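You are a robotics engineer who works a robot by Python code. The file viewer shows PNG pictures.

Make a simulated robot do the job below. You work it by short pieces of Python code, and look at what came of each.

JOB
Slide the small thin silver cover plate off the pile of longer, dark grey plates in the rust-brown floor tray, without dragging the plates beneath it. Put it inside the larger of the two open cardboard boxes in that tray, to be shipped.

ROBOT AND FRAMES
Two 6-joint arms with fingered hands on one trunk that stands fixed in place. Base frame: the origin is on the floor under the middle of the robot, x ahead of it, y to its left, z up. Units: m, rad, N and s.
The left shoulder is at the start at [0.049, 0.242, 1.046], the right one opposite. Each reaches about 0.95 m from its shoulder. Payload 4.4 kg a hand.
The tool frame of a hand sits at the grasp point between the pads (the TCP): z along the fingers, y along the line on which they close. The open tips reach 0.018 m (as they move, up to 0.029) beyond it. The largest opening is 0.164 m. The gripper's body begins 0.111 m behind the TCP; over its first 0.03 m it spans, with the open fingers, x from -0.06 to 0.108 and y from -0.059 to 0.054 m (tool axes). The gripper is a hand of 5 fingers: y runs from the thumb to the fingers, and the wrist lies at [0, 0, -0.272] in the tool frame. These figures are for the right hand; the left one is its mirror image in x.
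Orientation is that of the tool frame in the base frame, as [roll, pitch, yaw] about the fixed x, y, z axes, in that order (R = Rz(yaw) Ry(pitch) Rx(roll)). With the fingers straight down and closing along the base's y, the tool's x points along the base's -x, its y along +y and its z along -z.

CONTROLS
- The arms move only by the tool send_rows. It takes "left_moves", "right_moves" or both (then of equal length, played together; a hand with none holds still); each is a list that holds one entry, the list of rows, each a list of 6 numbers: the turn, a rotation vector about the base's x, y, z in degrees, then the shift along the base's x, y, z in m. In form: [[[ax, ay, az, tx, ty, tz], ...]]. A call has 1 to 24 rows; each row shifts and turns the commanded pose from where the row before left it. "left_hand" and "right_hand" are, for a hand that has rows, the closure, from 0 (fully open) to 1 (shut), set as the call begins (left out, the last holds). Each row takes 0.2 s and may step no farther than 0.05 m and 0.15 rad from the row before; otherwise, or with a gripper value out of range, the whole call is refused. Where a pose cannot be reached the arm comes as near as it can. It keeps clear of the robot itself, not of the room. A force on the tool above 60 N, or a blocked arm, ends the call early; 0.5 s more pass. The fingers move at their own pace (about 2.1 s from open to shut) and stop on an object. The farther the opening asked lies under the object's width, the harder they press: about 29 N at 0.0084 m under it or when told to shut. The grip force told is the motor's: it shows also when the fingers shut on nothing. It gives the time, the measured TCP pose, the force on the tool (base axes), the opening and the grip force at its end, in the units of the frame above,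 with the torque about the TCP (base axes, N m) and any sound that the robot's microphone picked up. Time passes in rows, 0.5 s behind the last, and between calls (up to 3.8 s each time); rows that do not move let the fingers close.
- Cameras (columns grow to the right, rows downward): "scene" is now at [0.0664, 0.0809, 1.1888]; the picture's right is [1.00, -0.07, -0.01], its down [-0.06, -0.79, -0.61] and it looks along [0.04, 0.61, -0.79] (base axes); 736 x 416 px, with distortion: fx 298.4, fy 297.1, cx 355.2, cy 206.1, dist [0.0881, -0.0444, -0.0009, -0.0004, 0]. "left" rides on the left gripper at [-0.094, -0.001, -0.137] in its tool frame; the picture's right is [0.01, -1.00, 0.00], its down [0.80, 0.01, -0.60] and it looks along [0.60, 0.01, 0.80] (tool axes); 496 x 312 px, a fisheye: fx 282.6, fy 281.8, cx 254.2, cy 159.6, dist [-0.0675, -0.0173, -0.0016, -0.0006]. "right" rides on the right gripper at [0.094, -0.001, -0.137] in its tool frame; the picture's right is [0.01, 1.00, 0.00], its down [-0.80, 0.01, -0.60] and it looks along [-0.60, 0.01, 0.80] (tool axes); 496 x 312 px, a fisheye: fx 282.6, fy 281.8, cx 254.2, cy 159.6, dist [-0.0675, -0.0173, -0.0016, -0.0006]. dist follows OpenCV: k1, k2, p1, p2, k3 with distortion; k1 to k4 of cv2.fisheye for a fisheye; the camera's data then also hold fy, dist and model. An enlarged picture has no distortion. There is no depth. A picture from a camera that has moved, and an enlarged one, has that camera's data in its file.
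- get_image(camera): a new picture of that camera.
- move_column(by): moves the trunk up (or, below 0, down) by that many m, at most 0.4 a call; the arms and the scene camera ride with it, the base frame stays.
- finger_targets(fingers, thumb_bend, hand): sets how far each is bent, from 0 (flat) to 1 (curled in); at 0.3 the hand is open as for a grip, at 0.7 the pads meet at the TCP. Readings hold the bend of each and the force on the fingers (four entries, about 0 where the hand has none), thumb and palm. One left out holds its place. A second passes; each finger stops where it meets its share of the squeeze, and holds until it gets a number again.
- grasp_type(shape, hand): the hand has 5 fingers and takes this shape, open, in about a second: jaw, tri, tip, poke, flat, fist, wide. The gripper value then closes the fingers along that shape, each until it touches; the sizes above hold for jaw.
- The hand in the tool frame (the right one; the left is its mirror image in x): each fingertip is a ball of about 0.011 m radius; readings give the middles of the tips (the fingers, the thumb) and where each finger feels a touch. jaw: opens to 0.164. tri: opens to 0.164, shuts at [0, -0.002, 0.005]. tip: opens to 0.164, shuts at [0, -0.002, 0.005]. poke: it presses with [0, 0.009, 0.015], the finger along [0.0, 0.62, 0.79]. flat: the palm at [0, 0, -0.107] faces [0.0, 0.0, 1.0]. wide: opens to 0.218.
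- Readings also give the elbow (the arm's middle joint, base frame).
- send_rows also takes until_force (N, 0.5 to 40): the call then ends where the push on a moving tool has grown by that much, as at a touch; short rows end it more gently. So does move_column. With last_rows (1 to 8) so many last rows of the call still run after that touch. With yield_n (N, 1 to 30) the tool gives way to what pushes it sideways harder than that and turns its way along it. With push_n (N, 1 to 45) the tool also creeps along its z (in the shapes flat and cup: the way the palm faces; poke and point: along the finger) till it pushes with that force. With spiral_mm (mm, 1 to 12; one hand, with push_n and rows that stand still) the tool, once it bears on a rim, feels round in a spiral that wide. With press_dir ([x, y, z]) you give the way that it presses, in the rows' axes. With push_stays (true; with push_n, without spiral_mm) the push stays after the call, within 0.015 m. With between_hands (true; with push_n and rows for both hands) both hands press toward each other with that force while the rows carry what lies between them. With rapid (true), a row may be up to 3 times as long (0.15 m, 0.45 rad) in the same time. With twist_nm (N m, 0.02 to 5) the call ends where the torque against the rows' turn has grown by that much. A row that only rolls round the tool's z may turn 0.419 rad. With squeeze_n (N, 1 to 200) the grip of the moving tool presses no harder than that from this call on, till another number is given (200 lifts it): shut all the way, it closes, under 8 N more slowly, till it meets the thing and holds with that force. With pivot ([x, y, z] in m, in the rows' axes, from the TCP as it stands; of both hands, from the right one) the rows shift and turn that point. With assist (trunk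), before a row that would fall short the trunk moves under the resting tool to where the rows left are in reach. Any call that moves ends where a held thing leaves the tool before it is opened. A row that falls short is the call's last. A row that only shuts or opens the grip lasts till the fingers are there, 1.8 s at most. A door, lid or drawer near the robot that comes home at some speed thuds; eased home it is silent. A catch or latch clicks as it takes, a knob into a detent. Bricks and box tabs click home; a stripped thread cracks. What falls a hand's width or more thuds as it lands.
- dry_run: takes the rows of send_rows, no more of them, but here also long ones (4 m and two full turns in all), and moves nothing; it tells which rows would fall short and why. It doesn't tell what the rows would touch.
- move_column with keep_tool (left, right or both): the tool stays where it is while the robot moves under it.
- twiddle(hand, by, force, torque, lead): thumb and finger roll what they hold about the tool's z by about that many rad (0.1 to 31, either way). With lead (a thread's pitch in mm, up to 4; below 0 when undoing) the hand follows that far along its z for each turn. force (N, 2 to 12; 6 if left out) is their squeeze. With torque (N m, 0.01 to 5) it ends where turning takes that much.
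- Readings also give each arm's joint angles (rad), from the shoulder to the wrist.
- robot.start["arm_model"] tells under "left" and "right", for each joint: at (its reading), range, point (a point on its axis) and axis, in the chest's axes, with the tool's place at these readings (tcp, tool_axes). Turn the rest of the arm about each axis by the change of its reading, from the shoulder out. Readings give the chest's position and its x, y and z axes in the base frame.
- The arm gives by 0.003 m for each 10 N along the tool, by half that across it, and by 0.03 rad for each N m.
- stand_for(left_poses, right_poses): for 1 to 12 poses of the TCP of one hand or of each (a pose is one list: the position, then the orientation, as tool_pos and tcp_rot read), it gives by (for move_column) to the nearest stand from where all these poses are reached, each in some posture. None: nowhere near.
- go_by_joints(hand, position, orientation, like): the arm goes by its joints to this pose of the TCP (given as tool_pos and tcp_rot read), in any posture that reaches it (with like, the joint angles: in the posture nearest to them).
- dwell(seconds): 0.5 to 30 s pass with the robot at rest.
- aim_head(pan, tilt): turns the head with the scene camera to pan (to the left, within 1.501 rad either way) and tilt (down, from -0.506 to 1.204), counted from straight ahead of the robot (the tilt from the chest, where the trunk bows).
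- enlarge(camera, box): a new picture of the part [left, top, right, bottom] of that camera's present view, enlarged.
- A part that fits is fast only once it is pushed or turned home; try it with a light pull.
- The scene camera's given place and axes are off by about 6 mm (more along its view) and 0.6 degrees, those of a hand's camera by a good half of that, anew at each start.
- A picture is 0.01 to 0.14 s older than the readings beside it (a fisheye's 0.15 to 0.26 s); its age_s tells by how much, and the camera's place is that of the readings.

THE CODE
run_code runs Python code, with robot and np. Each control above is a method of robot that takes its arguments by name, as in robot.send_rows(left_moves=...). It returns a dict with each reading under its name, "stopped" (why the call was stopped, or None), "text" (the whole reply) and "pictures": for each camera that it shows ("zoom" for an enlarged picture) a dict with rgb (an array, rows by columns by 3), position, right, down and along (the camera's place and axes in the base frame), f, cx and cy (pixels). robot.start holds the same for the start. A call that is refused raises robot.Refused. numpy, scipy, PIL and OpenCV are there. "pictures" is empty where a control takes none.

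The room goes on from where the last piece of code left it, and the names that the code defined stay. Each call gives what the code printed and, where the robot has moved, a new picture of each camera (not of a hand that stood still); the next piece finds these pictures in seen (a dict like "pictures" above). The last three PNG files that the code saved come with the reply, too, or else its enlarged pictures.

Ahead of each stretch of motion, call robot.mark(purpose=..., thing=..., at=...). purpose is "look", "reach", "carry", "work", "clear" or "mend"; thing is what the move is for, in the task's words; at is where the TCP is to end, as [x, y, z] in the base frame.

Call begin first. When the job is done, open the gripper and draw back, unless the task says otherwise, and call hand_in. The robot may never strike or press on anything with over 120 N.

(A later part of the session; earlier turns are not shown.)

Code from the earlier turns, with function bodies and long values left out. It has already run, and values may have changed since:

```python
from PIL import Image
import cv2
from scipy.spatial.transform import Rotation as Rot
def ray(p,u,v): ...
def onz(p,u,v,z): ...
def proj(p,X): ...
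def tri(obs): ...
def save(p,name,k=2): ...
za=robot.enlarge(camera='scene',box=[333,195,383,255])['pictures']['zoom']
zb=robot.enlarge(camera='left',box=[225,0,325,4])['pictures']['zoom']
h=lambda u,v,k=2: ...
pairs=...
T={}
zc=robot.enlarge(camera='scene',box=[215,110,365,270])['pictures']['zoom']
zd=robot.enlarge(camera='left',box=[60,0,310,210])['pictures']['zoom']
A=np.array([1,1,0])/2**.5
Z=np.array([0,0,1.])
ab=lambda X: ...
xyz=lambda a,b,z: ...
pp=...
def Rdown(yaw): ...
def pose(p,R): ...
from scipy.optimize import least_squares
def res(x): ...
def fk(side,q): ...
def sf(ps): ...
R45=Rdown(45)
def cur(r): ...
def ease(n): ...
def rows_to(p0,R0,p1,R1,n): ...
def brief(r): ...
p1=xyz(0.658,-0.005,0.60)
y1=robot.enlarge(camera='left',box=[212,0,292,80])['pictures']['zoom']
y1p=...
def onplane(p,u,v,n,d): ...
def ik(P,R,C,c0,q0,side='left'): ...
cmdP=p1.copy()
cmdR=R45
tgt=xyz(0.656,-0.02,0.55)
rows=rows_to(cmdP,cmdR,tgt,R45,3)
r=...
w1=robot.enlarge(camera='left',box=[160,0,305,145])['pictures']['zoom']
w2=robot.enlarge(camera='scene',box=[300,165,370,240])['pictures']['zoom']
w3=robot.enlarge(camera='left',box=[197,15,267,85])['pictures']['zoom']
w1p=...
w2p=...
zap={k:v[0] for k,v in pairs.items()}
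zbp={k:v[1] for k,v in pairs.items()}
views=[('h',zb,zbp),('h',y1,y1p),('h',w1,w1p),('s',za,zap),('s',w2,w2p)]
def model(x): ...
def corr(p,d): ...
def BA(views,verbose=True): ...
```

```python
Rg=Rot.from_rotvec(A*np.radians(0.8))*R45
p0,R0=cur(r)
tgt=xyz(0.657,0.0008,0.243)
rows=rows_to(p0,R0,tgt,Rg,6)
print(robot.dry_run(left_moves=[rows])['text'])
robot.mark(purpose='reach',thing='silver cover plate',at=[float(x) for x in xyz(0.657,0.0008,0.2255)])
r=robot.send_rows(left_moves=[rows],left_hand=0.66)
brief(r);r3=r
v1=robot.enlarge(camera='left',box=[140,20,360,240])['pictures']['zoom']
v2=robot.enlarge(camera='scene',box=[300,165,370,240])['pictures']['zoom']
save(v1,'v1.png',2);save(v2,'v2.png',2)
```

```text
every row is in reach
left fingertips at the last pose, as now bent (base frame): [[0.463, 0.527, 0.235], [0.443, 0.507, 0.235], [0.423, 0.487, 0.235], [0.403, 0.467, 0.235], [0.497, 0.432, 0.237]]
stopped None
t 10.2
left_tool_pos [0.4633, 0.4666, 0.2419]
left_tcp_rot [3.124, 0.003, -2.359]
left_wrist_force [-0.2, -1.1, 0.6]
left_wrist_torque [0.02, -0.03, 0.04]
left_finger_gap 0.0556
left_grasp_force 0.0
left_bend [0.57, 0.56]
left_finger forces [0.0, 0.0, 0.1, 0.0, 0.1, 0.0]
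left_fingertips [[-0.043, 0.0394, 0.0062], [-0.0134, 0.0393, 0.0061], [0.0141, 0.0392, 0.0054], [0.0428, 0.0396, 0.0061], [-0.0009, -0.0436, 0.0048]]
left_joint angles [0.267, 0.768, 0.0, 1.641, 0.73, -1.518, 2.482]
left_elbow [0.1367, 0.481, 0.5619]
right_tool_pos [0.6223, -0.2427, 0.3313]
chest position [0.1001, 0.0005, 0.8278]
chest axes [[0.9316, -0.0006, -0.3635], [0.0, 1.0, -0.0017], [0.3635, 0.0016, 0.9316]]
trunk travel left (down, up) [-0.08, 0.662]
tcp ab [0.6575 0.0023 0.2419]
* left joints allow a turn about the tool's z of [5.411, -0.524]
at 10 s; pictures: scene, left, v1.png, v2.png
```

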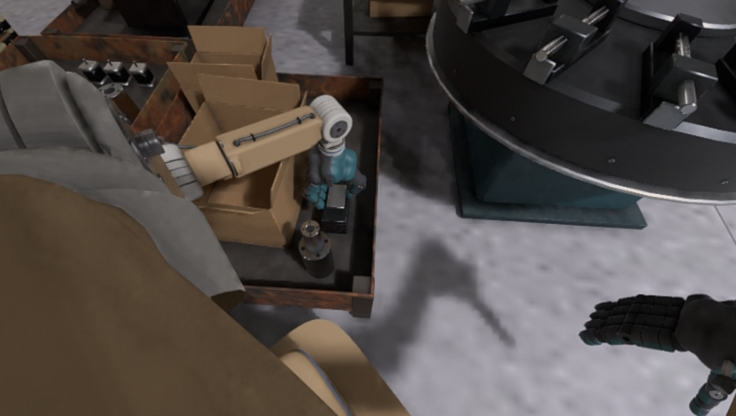

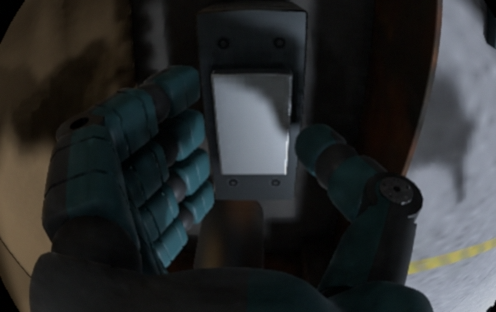

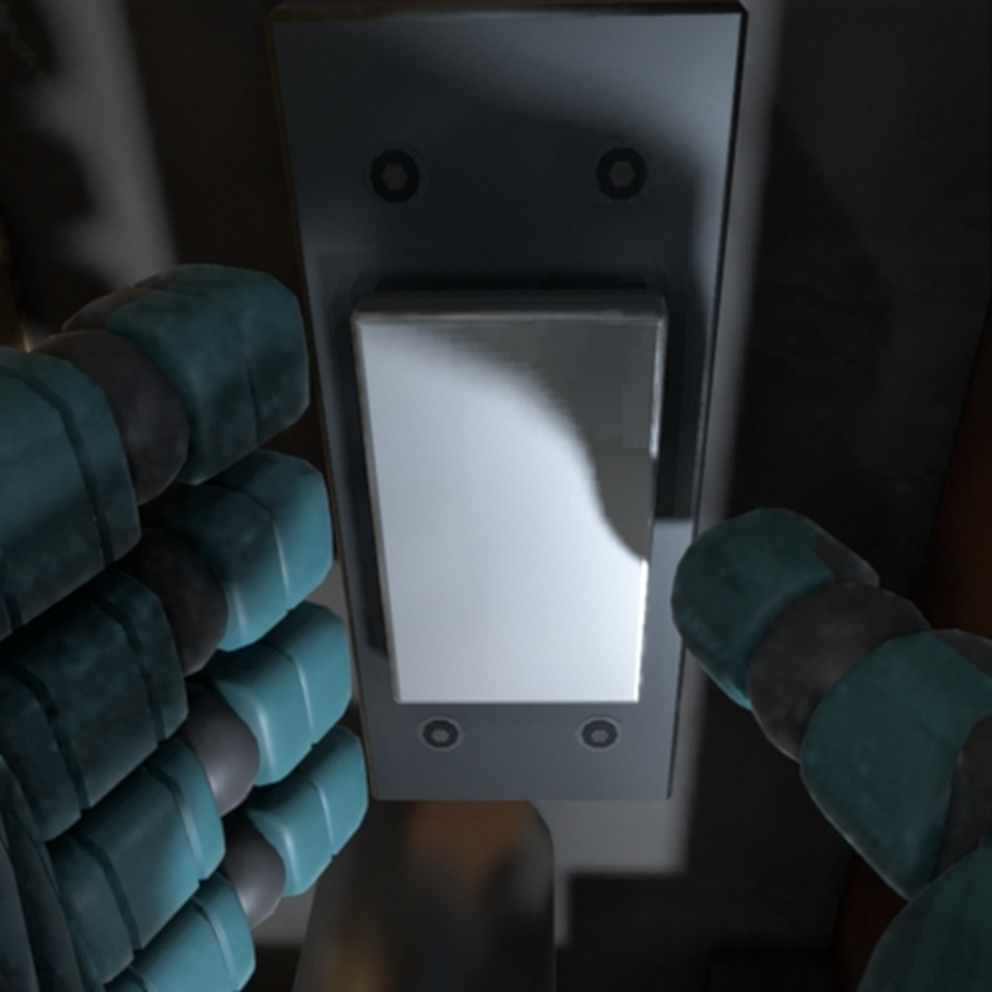

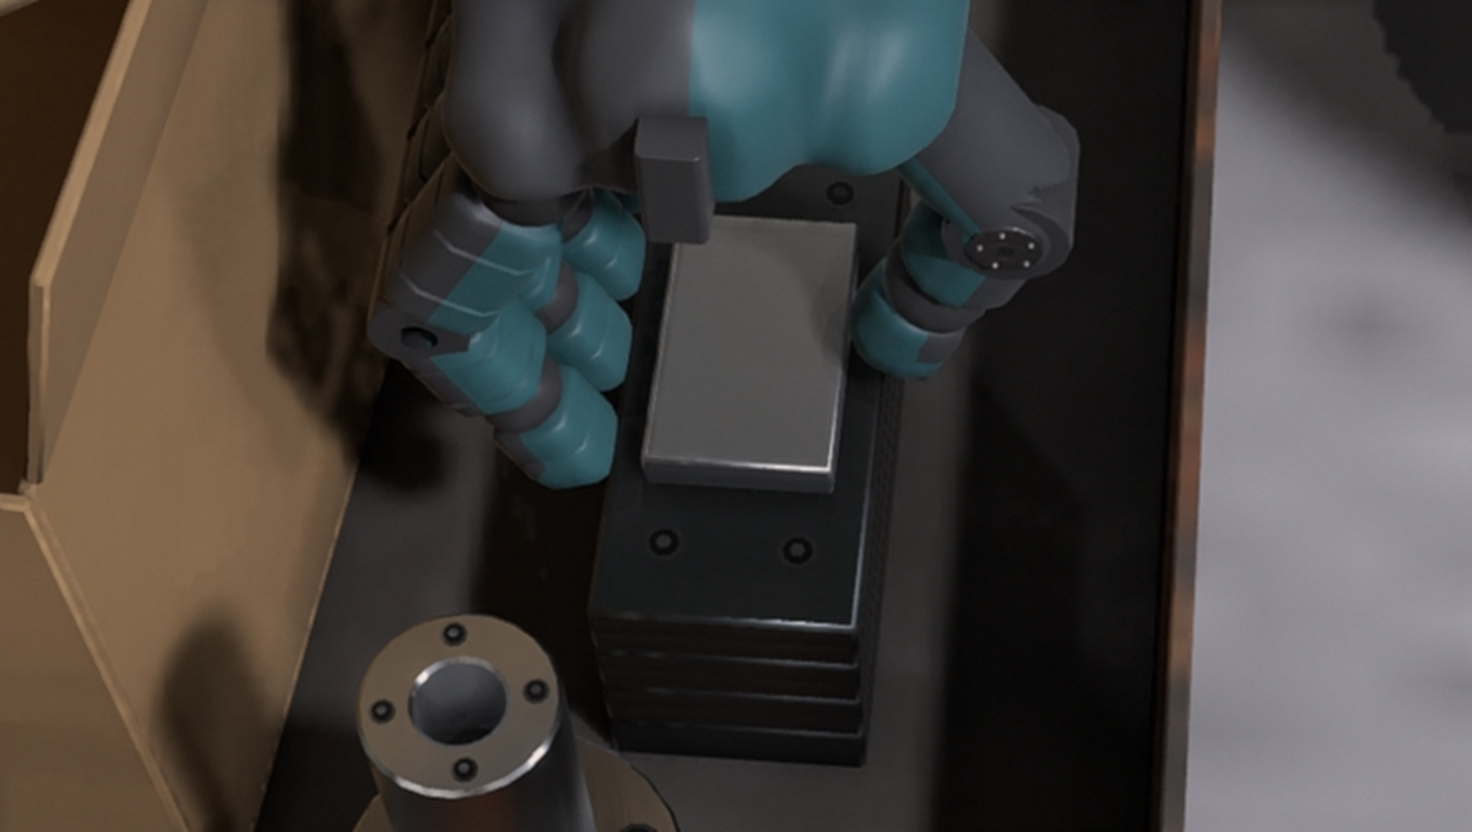

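```python
v1p={'sFL':(351,314),'sFR':(668,313),'sNR':(639,702),'sNL':(394,703),'hFL':(395,175),'hFR':(621,173),'hNR':(599,734),'hNL':(440,734),'pNR':(671,799),'pNL':(370,800),'pFL':(267,15),'pFR':(748,9)}
views2=views+[('h',v1,v1p)]
ba=BA(views2)
x=ba.x
def overlay(p,d,r,name,M=None,gain=1.6):
    q=corr(p,d);im=np.array(Image.fromarray(p['rgb']).resize((p['rgb'].shape[1]*2,p['rgb'].shape[0]*2),Image.LANCZOS)).astype(float)
    im=np.clip(255*(im/255)**(1/gain),0,255).astype(np.uint8).copy()
    P,R=cur(r)
    for i,t in enumerate(r['left_fingertips']):
        X=P+R.apply(t);uv=(proj(q,X)[0]+.5)*2-.5;dep=(X-q['position'])@q['along']
        d_=X-q['position'];d_/=np.linalg.norm(d_);e1=np.cross(d_,Z);e1/=np.linalg.norm(e1);e2=np.cross(d_,e1)
        c=(proj(q,[X+0.011*(np.cos(a)*e1+np.sin(a)*e2) for a in np.linspace(0,6.3,40)])+.5)*2-.5
        cv2.polylines(im,[c.astype(np.int32)],True,(255,0,0),1);cv2.circle(im,tuple(int(k) for k in uv),3,(255,0,0),-1)
    Image.fromarray(im).save(name)
overlay(v1,x[15:21]+x[27+6*5:33+6*5],r,'o1.png');overlay(v2,x[21:27]+x[27+6*4:33+6*4],r,'o2.png')
P,R=cur(r)
for t in r['left_fingertips']:print(ab(P+R.apply(t)))
```

```text
sa 0.6571 +- 0.0016
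sb 0.0014 +- 0.0015
sy -0.0007 +- 0.0037
sL 0.0788 +- 0.0002
sW 0.0493 +- 0.0002
th 0.0115 +- 0.0003
pa 0.6572 +- 0.0016
pb 0.0014 +- 0.0015
py -0.0005 +- 0.0033
pL 0.1581 +- 0.0004
pW 0.0691 +- 0.0002
pz 0.206 +- 0.0027
hL 0.1153 +- 0.0002
hW 0.0351 +- 0.0001
pH 0.0804 +- 0.0012
hand [ 0.0013 -0.0006 -0.0034  0.0011 -0.0024  0.0011] scene [-0.0032  0.0048  0.002  -0.0096 -0.0067 -0.0077] rms 0.6704481281342387
[0.7007 0.0417 0.2365]
[0.6711 0.0417 0.2365]
[0.6436 0.0417 0.2371]
[0.6149 0.0422 0.2364]
[ 0.6583 -0.0412  0.2363]
at 10 s; pictures: o1.png, o2.png
```

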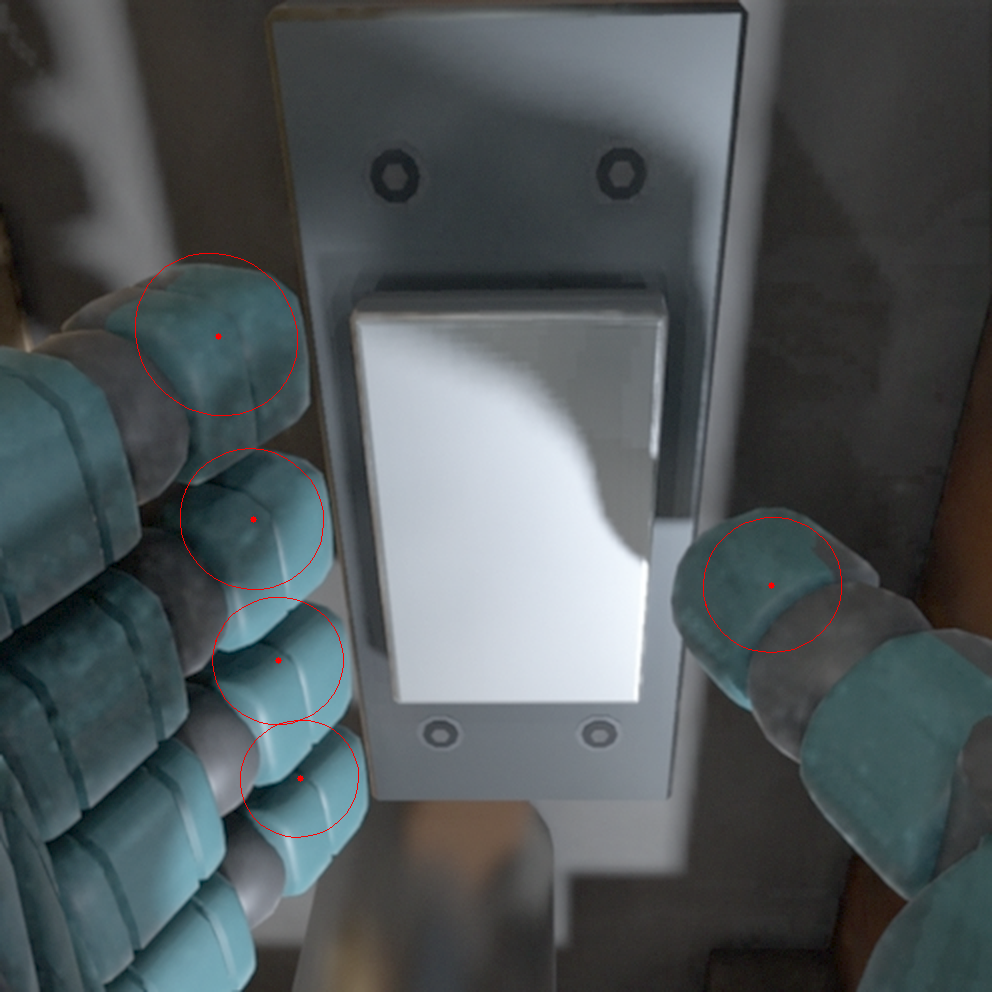

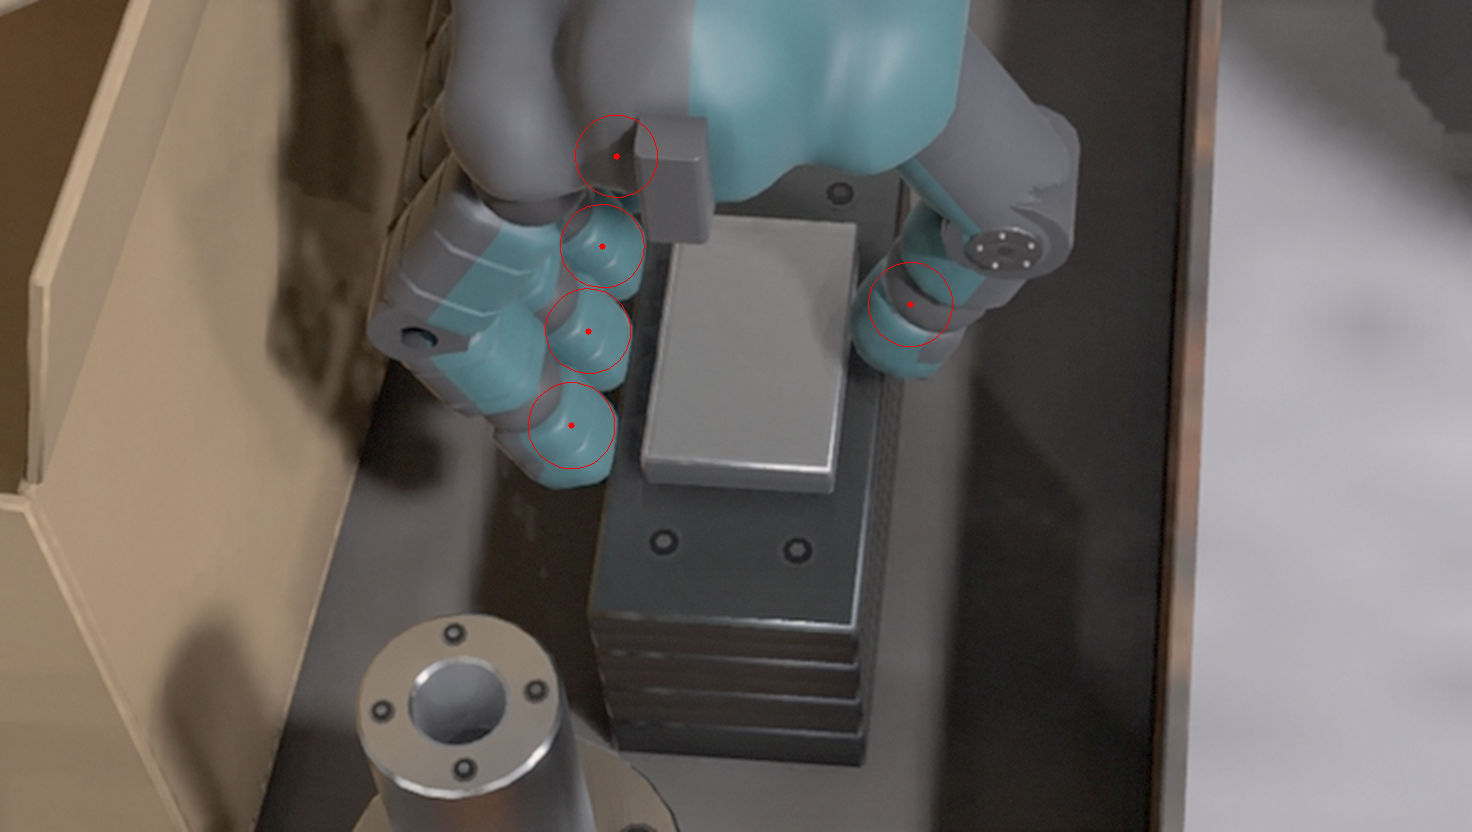

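```python
g=robot.get_image(camera='left');print(g.get('left_fingertips'),g.get('left_tool_pos'))
rows=[[0,0,0,0,0,-d] for d in [0.003,0.003,0.002,0.0015,0.001]+[0.0007]*19]
r=robot.send_rows(left_moves=[rows],until_force=1.8)
brief(r);r4=r
v1=robot.enlarge(camera='left',box=[140,20,360,240])['pictures']['zoom']
v2=robot.enlarge(camera='scene',box=[300,165,370,240])['pictures']['zoom']
overlay(v1,x[15:21]+x[27+6*5:33+6*5],r,'o1.png');overlay(v2,x[21:27]+x[27+6*4:33+6*4],r,'o2.png')
P,R=cur(r)
for t in r['left_fingertips']:print(ab(P+R.apply(t)))
```

```text
None None
stopped stopped in row 16 (left hand): the force on the tool changed by as much as was asked; the commanded pose now lies on the row's line, as far along as the tool got
t 13.8
left_tool_pos [0.464, 0.4664, 0.2263]
left_tcp_rot [3.128, -0.003, -2.358]
left_wrist_force [-0.1, -1.5, -0.1]
left_wrist_torque [-0.03, -0.02, 0.01]
left_finger_gap 0.0558
left_grasp_force 0.1
left_bend [0.56, 0.56]
left_finger forces [0.1, 0.0, 0.0, 0.0, 0.7, 0.0]
left_fingertips [[-0.043, 0.0394, 0.0062], [-0.0134, 0.0393, 0.0061], [0.0141, 0.0392, 0.0054], [0.0428, 0.0396, 0.0061], [-0.0001, -0.0423, 0.003]]
left_joint angles [0.274, 0.735, 0.0, 1.597, 0.703, -1.496, 2.452]
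left_elbow [0.1391, 0.4703, 0.5532]
right_tool_pos [0.6223, -0.2425, 0.3311]
chest position [0.1001, 0.0004, 0.8278]
chest axes [[0.9316, -0.0006, -0.3635], [0.0, 1.0, -0.0016], [0.3635, 0.0015, 0.9316]]
trunk travel left (down, up) [-0.082, 0.66]
tcp ab [0.6579 0.0017 0.2263]
* left_touch [None, None, None, None, [0.0008, -0.0367, 0.0158]]
* left joints allow a turn about the tool's z of [5.411, -0.524]
* stopped in row 16 (left hand) the force on the tool changed by as much as was asked; the commanded pose now lies on the row's line, as far along as the tool got
[0.7009 0.0411 0.2205]
[0.6713 0.0411 0.2207]
[0.6438 0.041  0.2215]
[0.6151 0.0415 0.2209]
[ 0.6579 -0.0406  0.2227]
at 14 s; pictures: scene, left, o1.png, o2.png
```

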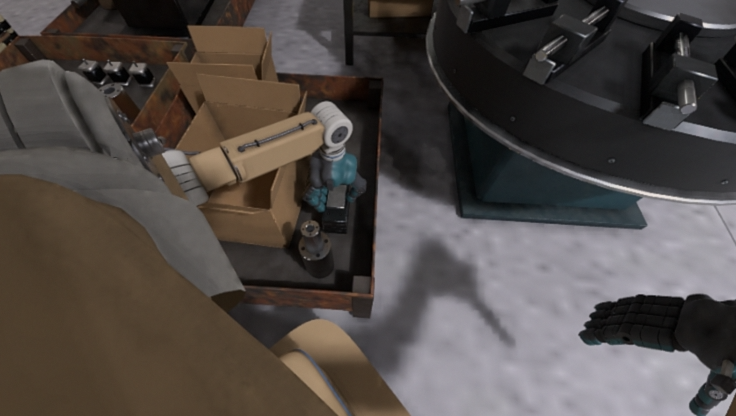

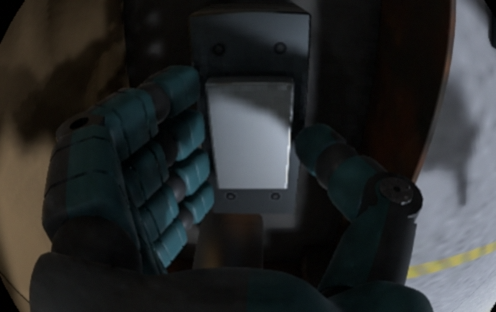

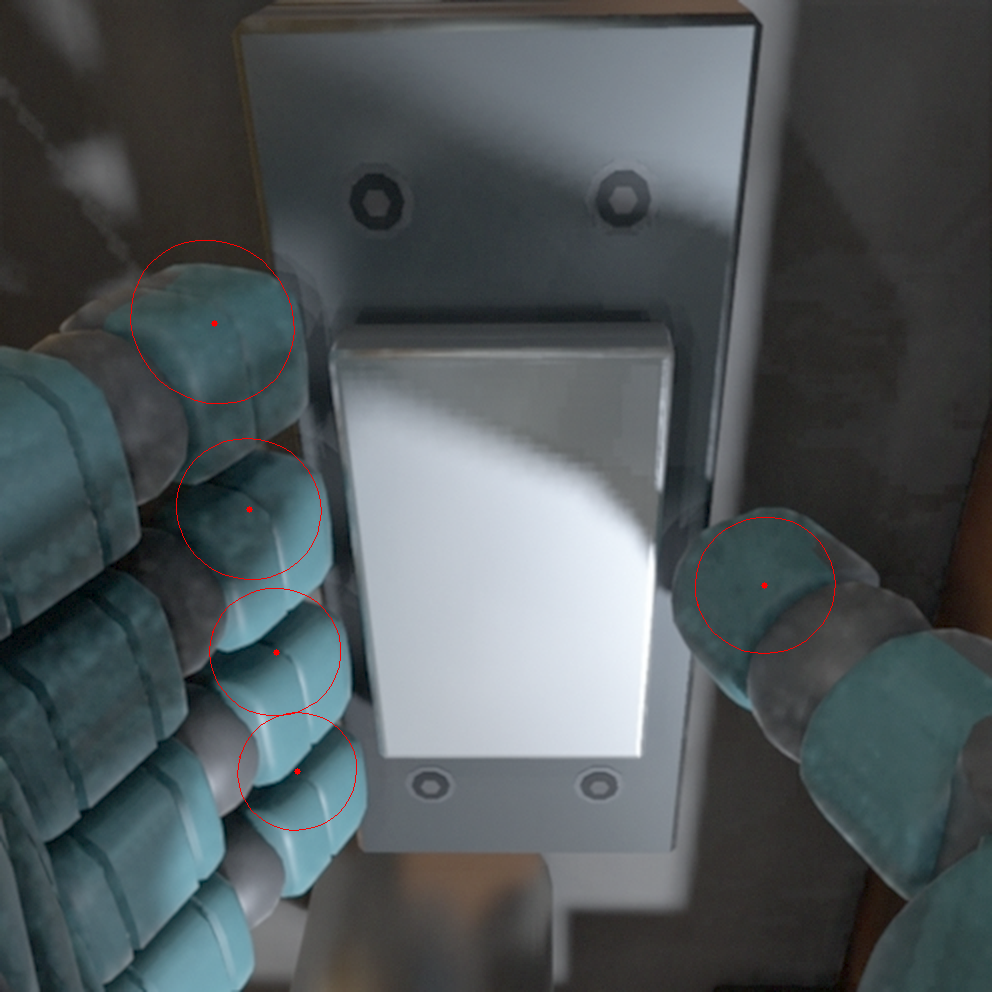

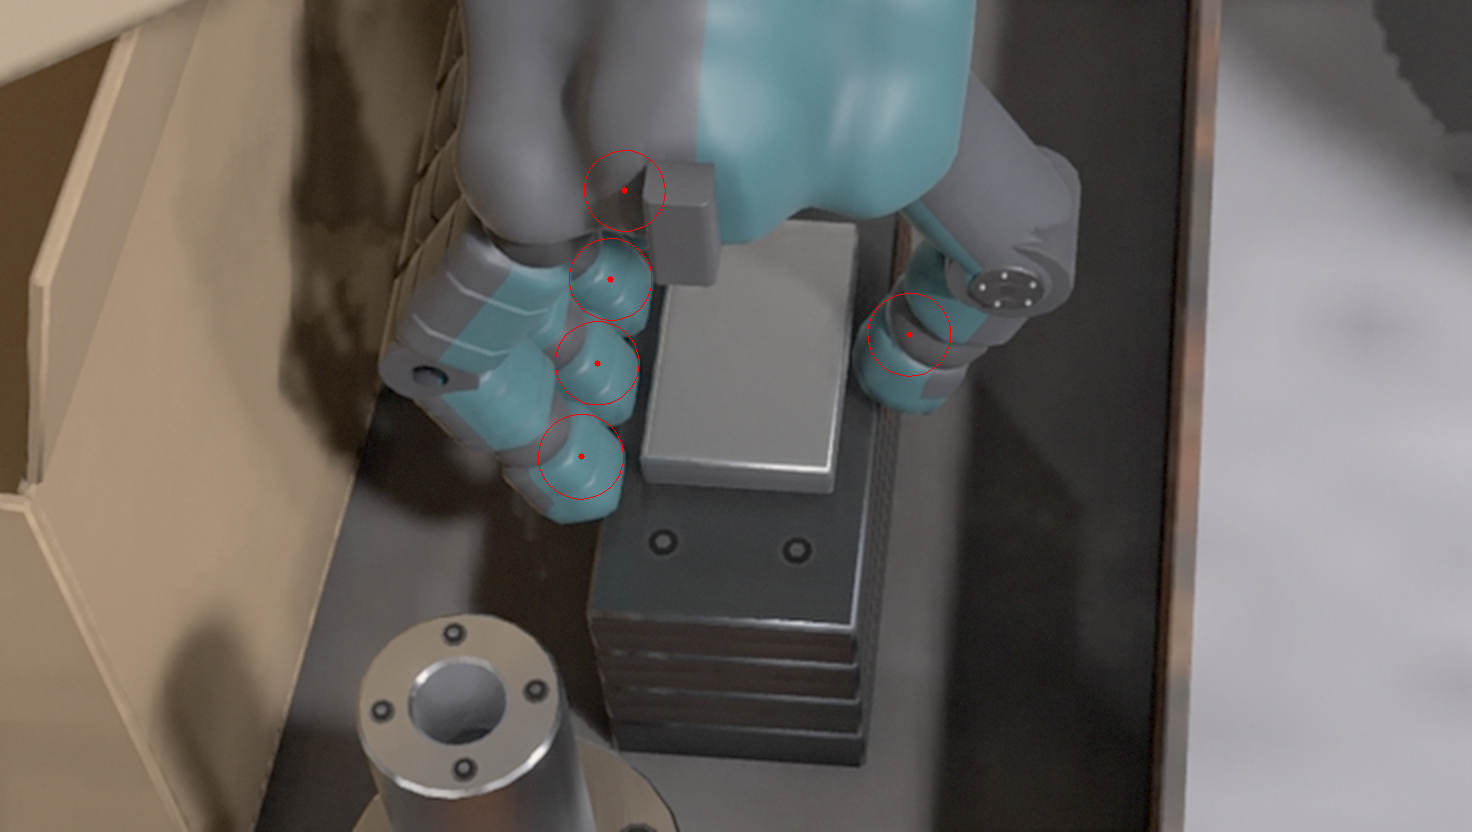

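```python
robot.mark(purpose='reach',thing='silver cover plate',at=[float(k) for k in xyz(0.6579,0.0012,0.2278)])
d=xyz(0,-0.0003,0.0015)
rows=[[0,0,0]+[float(k) for k in d]]+[[0]*6]*4
r=robot.send_rows(left_moves=[rows],left_hand=1.0,squeeze_n=14)
brief(r);r5=r
def look():
    global v1,v2
    v1=robot.enlarge(camera='left',box=[140,20,360,240])['pictures']['zoom']
    v2=robot.enlarge(camera='scene',box=[300,165,370,240])['pictures']['zoom']
    for p,n in ((v1,'o1.png'),(v2,'o2.png')):
        im=Image.fromarray((255*(p['rgb']/255)**(1/1.5)).astype(np.uint8));im.resize((im.width*2,im.height*2),Image.LANCZOS).save(n)
def tips(r):
    P,R=cur(r)
    for t,u in zip(r['left_fingertips'],r.get('left_touch',[None]*5)):print(ab(P+R.apply(t)),None if u is None else ab(P+R.apply(u)))
look();tips(r)
```

```text
stopped None
t 14.9
left_tool_pos [0.4648, 0.4663, 0.2283]
left_tcp_rot [3.126, -0.001, -2.358]
left_wrist_force [-0.1, 0.2, -0.2]
left_wrist_torque [0.01, -0.01, -0.02]
left_finger_gap 0.0487
left_grasp_force 0.1
left_bend [0.59, 0.57]
left_finger forces [0.1, 0.2, 0.4, 0.0, 0.7, 0.1]
left_fingertips [[-0.0425, 0.0336, 0.0067], [-0.0135, 0.0343, 0.0075], [0.0142, 0.0337, 0.0076], [0.0437, 0.0331, 0.0072], [0.0007, -0.0414, 0.0032]]
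left_joint angles [0.276, 0.737, 0.0, 1.6, 0.703, -1.499, 2.456]
left_elbow [0.1394, 0.4773, 0.5524]
right_tool_pos [0.6223, -0.2426, 0.3311]
chest position [0.1001, 0.0004, 0.8278]
chest axes [[0.9316, -0.0006, -0.3636], [0.0, 1.0, -0.0017], [0.3636, 0.0016, 0.9316]]
trunk travel left (down, up) [-0.082, 0.66]
tcp ab [0.6584 0.0011 0.2283]
* left_mean force [-0.07, -0.19, 0.02]
* left_touch [None, None, [0.014, 0.0229, 0.0058], None, [0.0001, -0.0267, 0.0057]]
* left joints allow a turn about the tool's z of [5.411, -0.524]
[0.7009 0.0347 0.2221] None
[0.6719 0.0354 0.2213] None
[0.6442 0.0349 0.2212] [0.6444 0.0241 0.2229]
[0.6147 0.0343 0.2217] None
[ 0.6576 -0.0403  0.2245] [ 0.6582 -0.0255  0.2222]
at 15 s; pictures: scene, left, o1.png, o2.png
```

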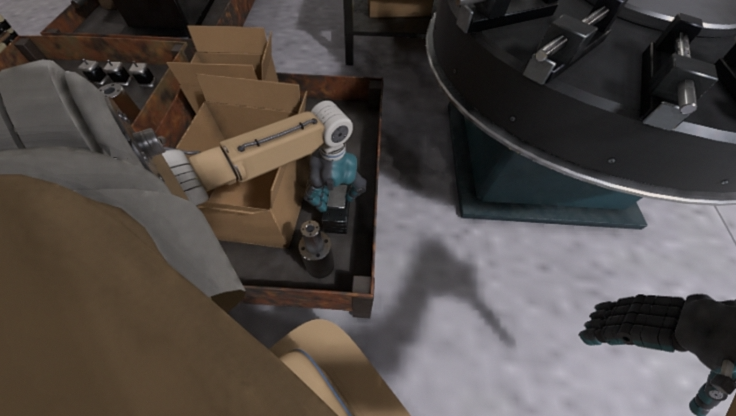

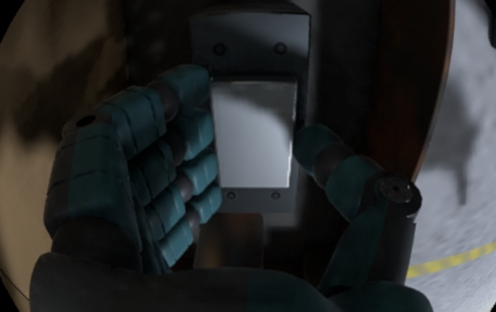

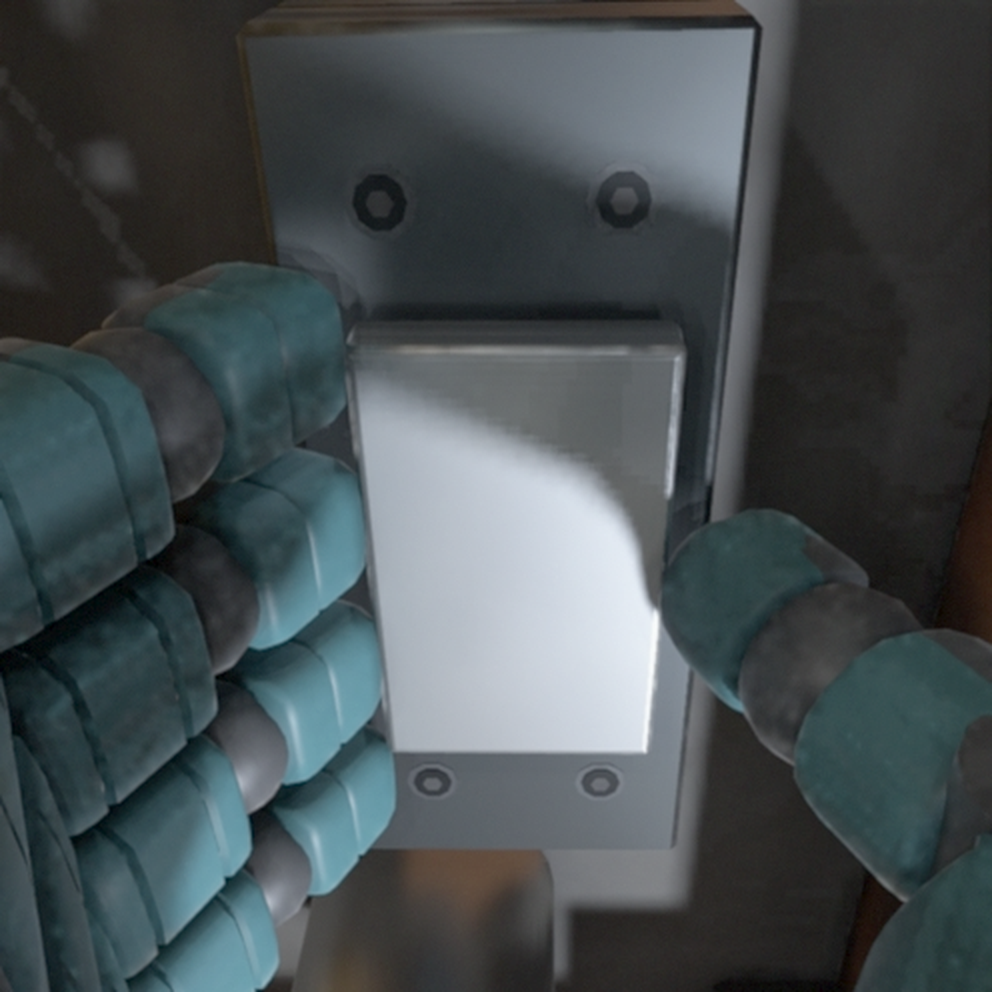

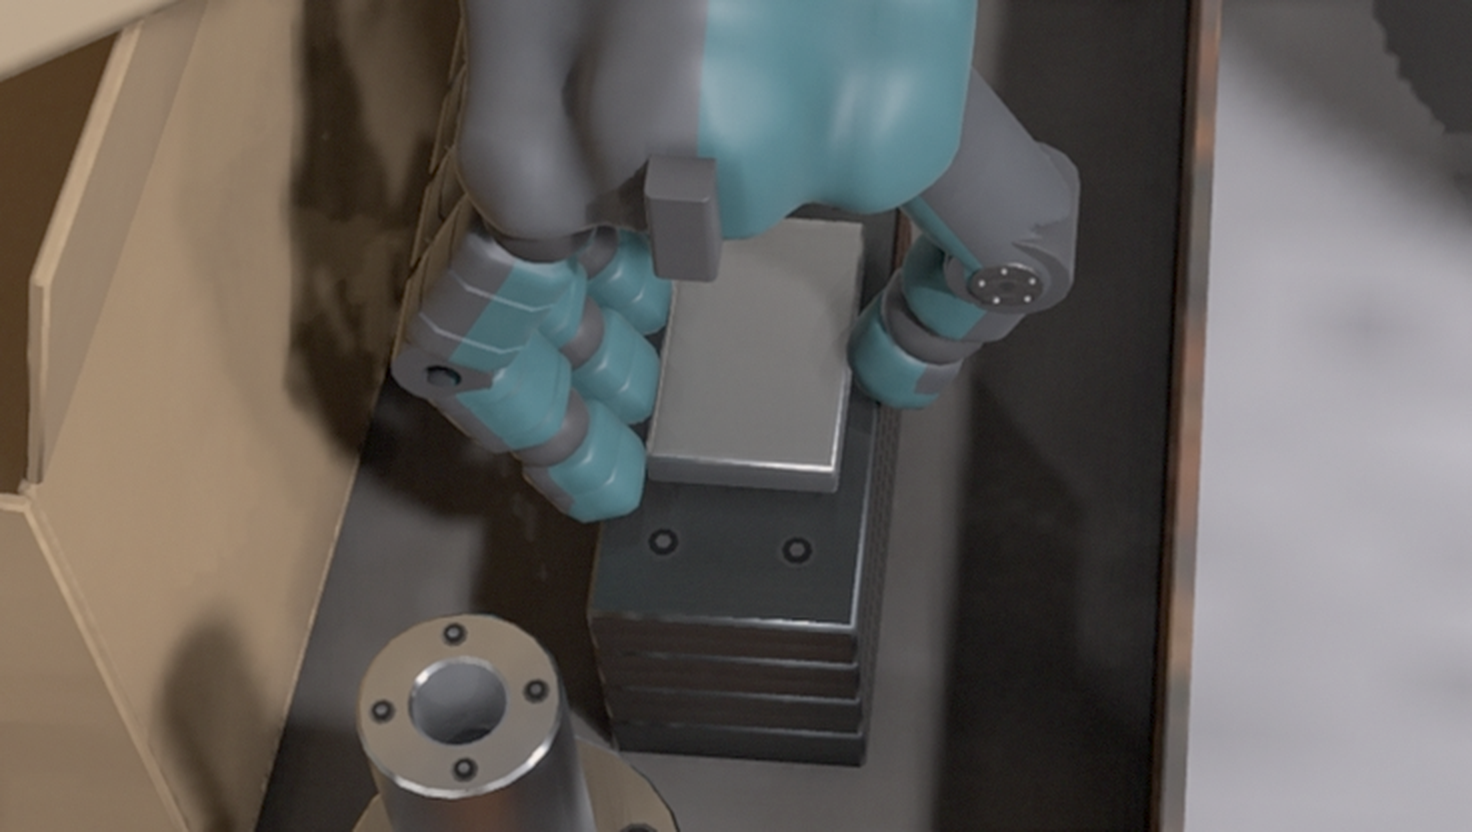

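```python
r=robot.dwell(seconds=0.8)
brief(r);r6=r;look();tips(r)
```

```text
stopped None
t 15.7
left_tool_pos [0.4649, 0.4662, 0.228]
left_tcp_rot [3.126, -0.001, -2.358]
left_wrist_force [0.1, -0.2, -0.2]
left_wrist_torque [0.01, 0.0, -0.02]
left_finger_gap 0.0468
left_grasp_force 14.2
left_bend [0.6, 0.58]
left_finger forces [2.1, 3.2, 4.7, 0.4, 10.0, 0.0]
left_fingertips [[-0.0431, 0.0338, 0.0061], [-0.0144, 0.0334, 0.0054], [0.014, 0.0321, 0.0061], [0.0433, 0.0328, 0.006], [0.0001, -0.0384, 0.0038]]
left_joint angles [0.276, 0.737, 0.0, 1.6, 0.702, -1.499, 2.456]
left_elbow [0.1393, 0.4754, 0.5522]
right_tool_pos [0.6223, -0.2426, 0.331]
chest position [0.1002, 0.0005, 0.8278]
chest axes [[0.9315, -0.0007, -0.3636], [0.0, 1.0, -0.0018], [0.3636, 0.0016, 0.9315]]
trunk travel left (down, up) [-0.082, 0.66]
tcp ab [0.6584 0.0009 0.228 ]
* left_mean force [-0.24, -0.27, -0.02]
* left_touch [[-0.0424, 0.0237, 0.0058], [-0.0141, 0.023, 0.0062], [0.0147, 0.0232, 0.0058], [0.0374, 0.0241, 0.0061], [-0.0005, -0.0264, 0.0046]]
[0.7015 0.0347 0.2224] [0.7008 0.0246 0.2225]
[0.6728 0.0344 0.2231] [0.6725 0.024  0.2221]
[0.6444 0.0331 0.2224] [0.6437 0.0242 0.2226]
[0.6151 0.0339 0.2226] [0.621  0.0252 0.2223]
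[ 0.6582 -0.0374  0.2236] [ 0.6588 -0.0254  0.223 ]
at 16 s; pictures: scene, o1.png, o2.png
```

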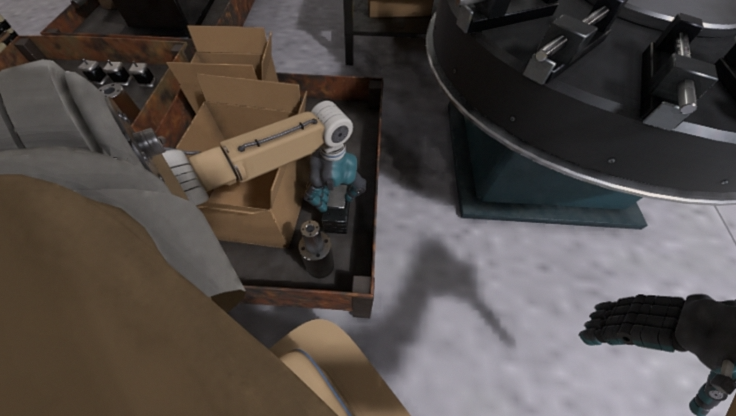

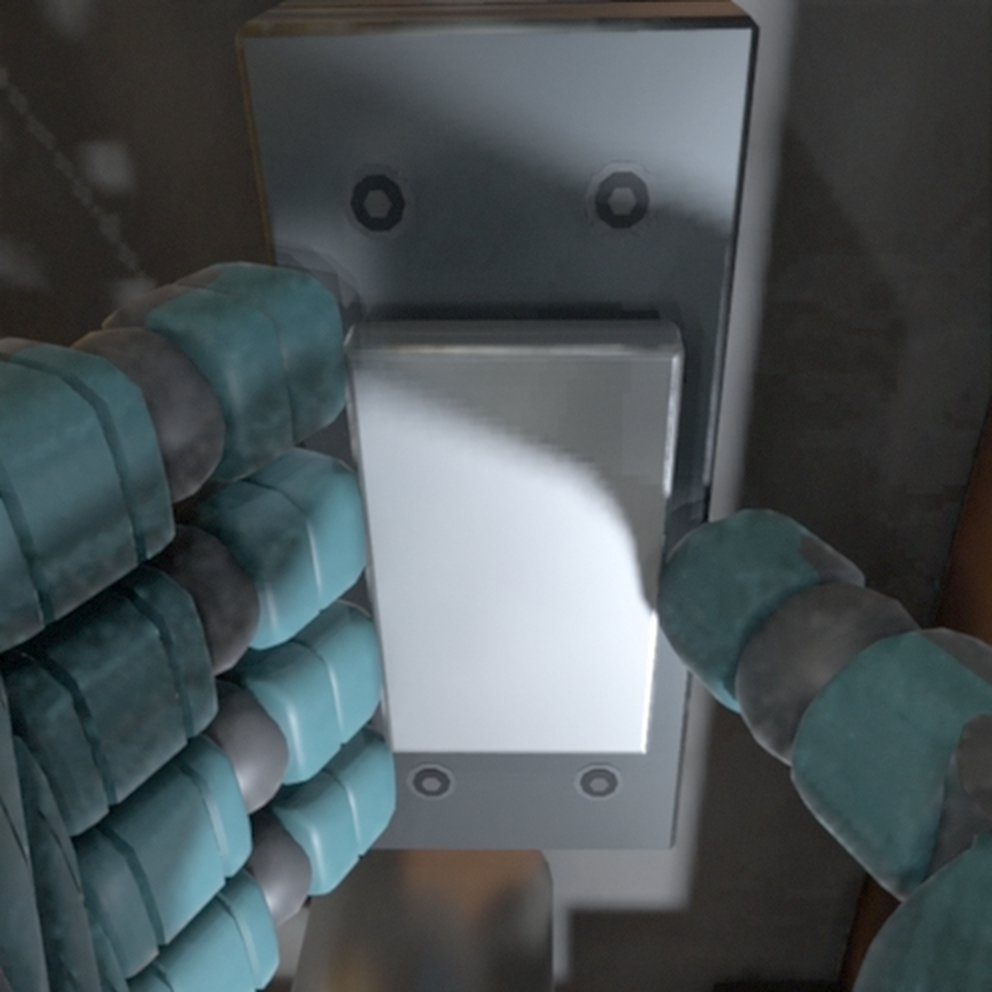

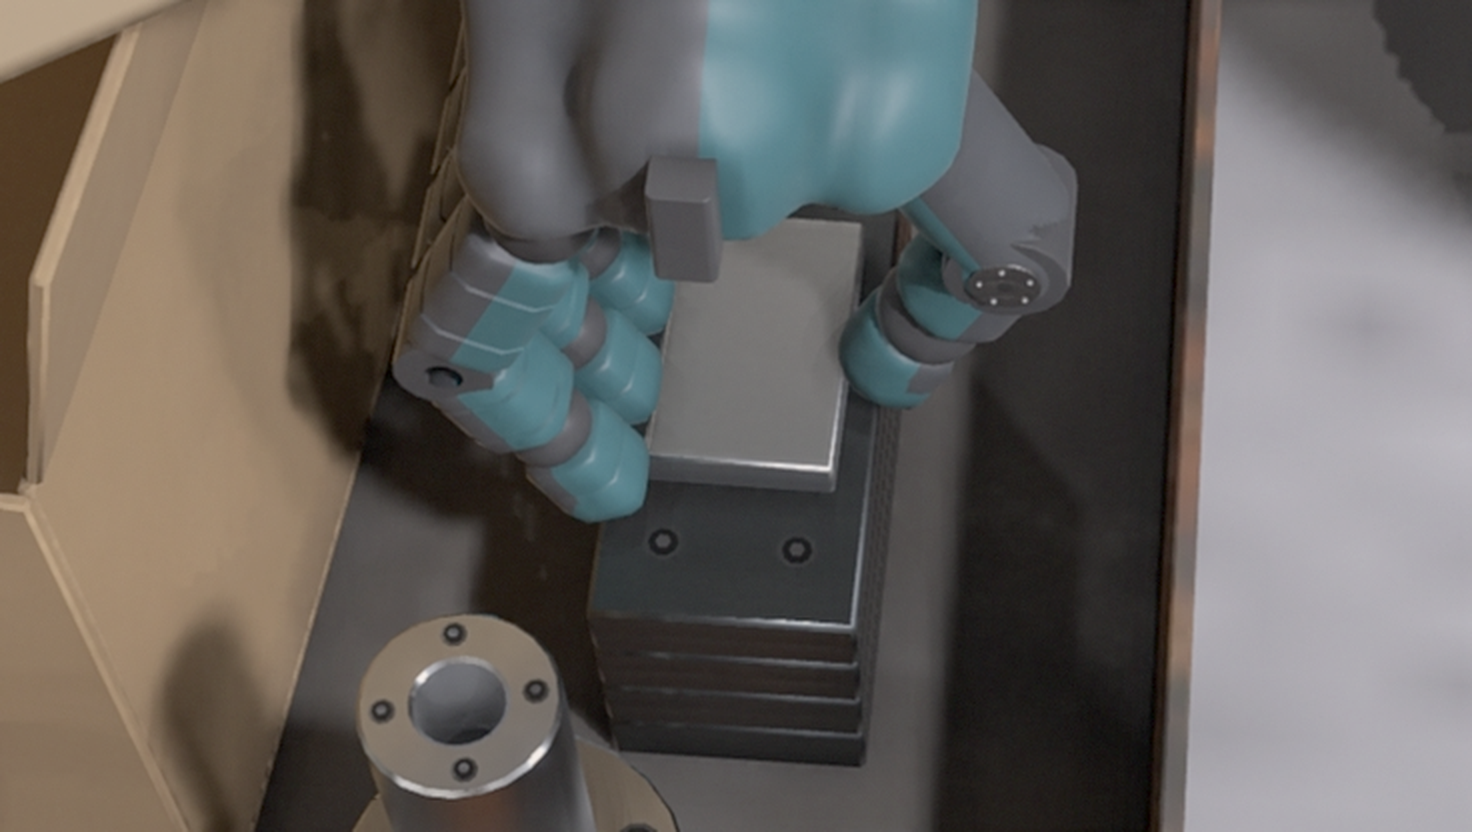

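```python
dS=x[21:27];dH=x[15:21]
cS=lambda p:corr(p,dS); cH=lambda p:corr(p,dH)
for k,(a,b) in pp.items():
    X,e=tri([(cS(zc),*h(*a)),(cH(zd),*h(*b))]);T[k]=X;print(k,ab(X),np.round(e[0],4))
u1=robot.enlarge(camera='scene',box=[170,60,370,260])['pictures']['zoom'];save(u1,'u1.png',2)
print(tri([(cS(w2),*h(38,284)),(cH(zd),*h(898,583))]), ab(tri([(cS(w2),*h(38,284)),(cH(zd),*h(898,583))])[0]))
C=np.array(r['chest axes']).T;c0=np.array(r['chest position'])
P,R=cur(r)
for da in (0,0.04,0.08,0.125):
    q,e,pts=ik(P+A*da,R,C,c0,r['left_joint angles']);print(da,np.round(q,2),round(e,4),'elbow',ab(pts[3]),'wrist',ab(pts[5]))
rows=[[0,0,0]+[float(k) for k in A*0.125/24] for i in range(24)]
print(robot.dry_run(left_moves=[rows])['text'])
```

```text
box rim FL [0.8711 0.4014 0.3502] 0.0006
box rim FR [0.8554 0.1141 0.3473] 0.0006
box rim NR [0.5201 0.136  0.3479] 0.0019
far flap L [0.8916 0.3985 0.4265] 0.0002
far flap R [0.873  0.1149 0.4256] 0.001
right flap F [0.8486 0.0897 0.4258] 0.0007
right flap N [0.5058 0.1255 0.3825] 0.0015
near flap R [0.4725 0.1437 0.4129] 0.0003
floor FL [0.8716 0.4048 0.1343] 0.0001
out floor FR [0.8569 0.1105 0.1223] 0.0003
small rim NR [0.978  0.2691 0.3318] 0.0011
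(array([0.2901, 0.45  , 0.4264]), [0.00022069102223675345, 0.00022069102223673507]) [0.5233 0.1131 0.4264]
0 [ 0.29  0.73  0.    1.57  0.7  -1.49  2.44] 0.0 elbow [0.4347 0.2301 0.5532] wrist [ 0.6586 -0.0033  0.4999]
0.04 [ 0.37  0.76  0.    1.42  0.73 -1.47  2.36] 0.0 elbow [0.4583 0.2113 0.5605] wrist [ 0.6986 -0.0033  0.4999]
0.08 [ 0.47  0.77  0.    1.26  0.75 -1.44  2.28] 0.0 elbow [0.4811 0.1876 0.5686] wrist [ 0.7386 -0.0033  0.4999]
0.125 [ 0.6   0.78  0.    1.03  0.75 -1.4   2.15] 0.0 elbow [0.5074 0.1535 0.5812] wrist [ 0.7836 -0.0033  0.4999]
every row is in reach
left fingertips at the last pose, as now bent (base frame): [[0.56, 0.608, 0.222], [0.54, 0.588, 0.222], [0.52, 0.568, 0.222], [0.499, 0.547, 0.222], [0.58, 0.527, 0.224]]
at 16 s; pictures: scene, u1.png
```

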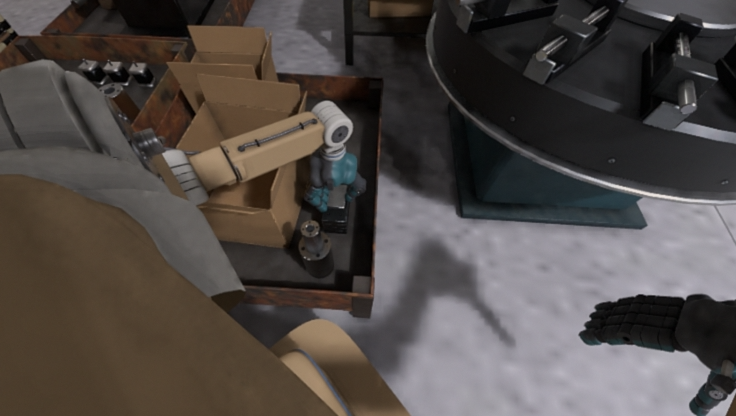

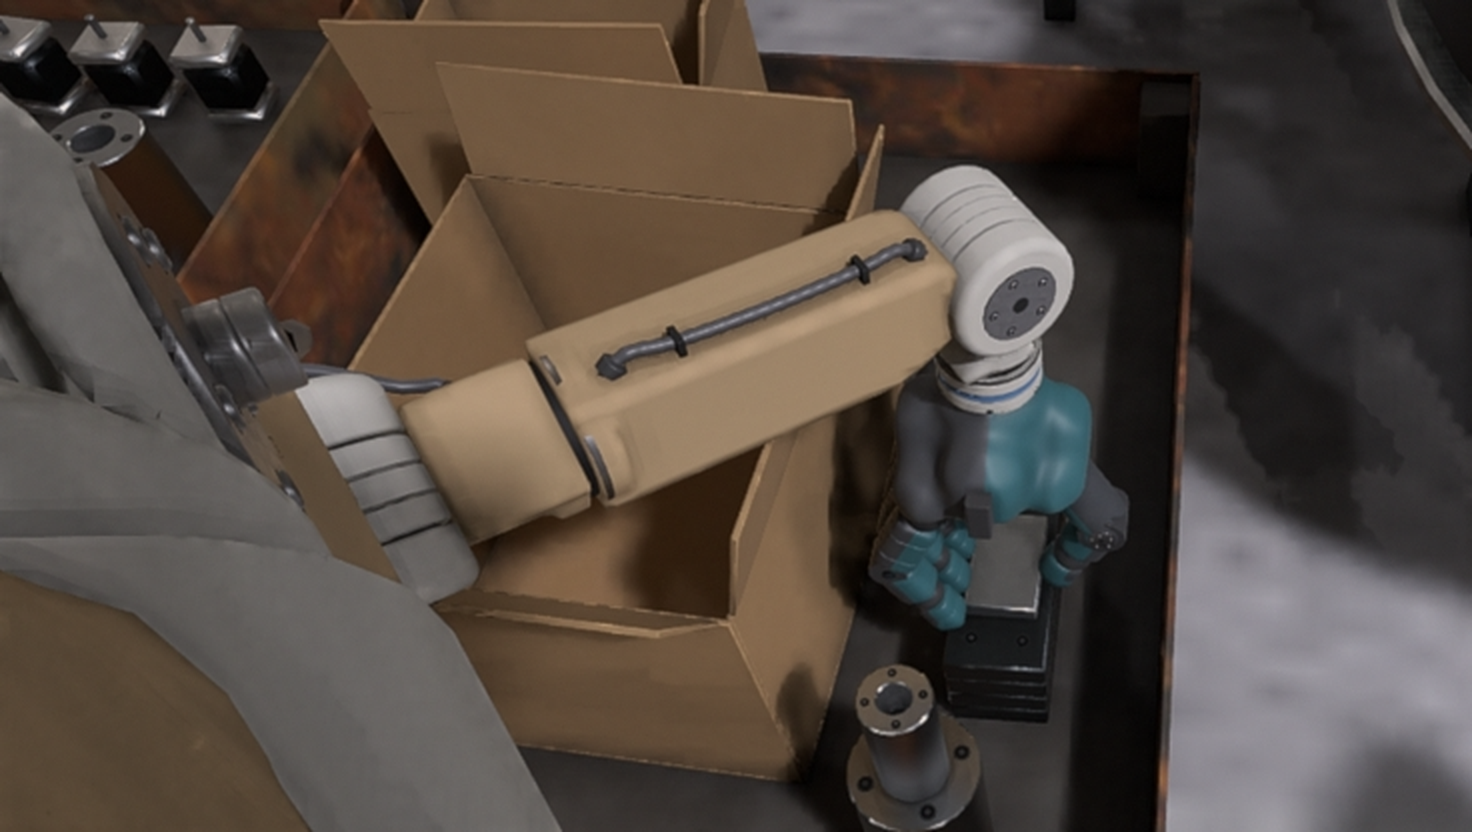

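```python
robot.mark(purpose='work',thing='silver cover plate',at=[float(k) for k in xyz(0.783,0.001,0.228)])
rows=[[0,0,0]+[float(k) for k in A*d] for d in (0.002,0.004,0.0045,0.0045)]
v2old=v2
r=robot.send_rows(left_moves=[rows],until_force=2.5)
brief(r);r7=r;look();tips(r)
```

```text
stopped None
t 16.9
left_tool_pos [0.4745, 0.4771, 0.2267]
left_tcp_rot [3.126, -0.003, -2.358]
left_wrist_force [-0.5, -0.4, 0.4]
left_wrist_torque [0.01, -0.01, -0.01]
left_finger_gap 0.0459
left_grasp_force 13.9
left_bend [0.6, 0.58]
left_finger forces [2.3, 3.8, 5.9, 0.5, 12.4, 0.0]
left_fingertips [[-0.0432, 0.0322, 0.0068], [-0.014, 0.0319, 0.0061], [0.0138, 0.0326, 0.0054], [0.0431, 0.0313, 0.0063], [0.0001, -0.0384, 0.0038]]
left_joint angles [0.305, 0.749, 0.0, 1.548, 0.717, -1.491, 2.429]
left_elbow [0.1481, 0.4791, 0.5567]
right_tool_pos [0.6223, -0.2426, 0.3311]
chest position [0.1002, 0.0004, 0.8278]
chest axes [[0.9316, -0.0006, -0.3636], [0.0, 1.0, -0.0017], [0.3636, 0.0016, 0.9316]]
trunk travel left (down, up) [-0.082, 0.66]
tcp ab [0.6729 0.0018 0.2267]
* left_touch [[-0.0427, 0.0221, 0.006], [-0.0146, 0.0233, 0.0056], [0.0132, 0.0237, 0.0063], [0.0374, 0.0232, 0.0064], [-0.0001, -0.0274, 0.0053]]
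* left joints allow a turn about the tool's z of [5.411, -0.524]
[0.7161 0.0341 0.2203] [0.7156 0.024  0.2209]
[0.6869 0.0338 0.2211] [0.6875 0.0252 0.2214]
[0.6591 0.0345 0.2219] [0.6597 0.0257 0.2208]
[0.6298 0.0333 0.221 ] [0.6355 0.0252 0.2208]
[ 0.6727 -0.0365  0.2223] [ 0.6729 -0.0255  0.221 ]
at 17 s; pictures: scene, left, o1.png, o2.png
```

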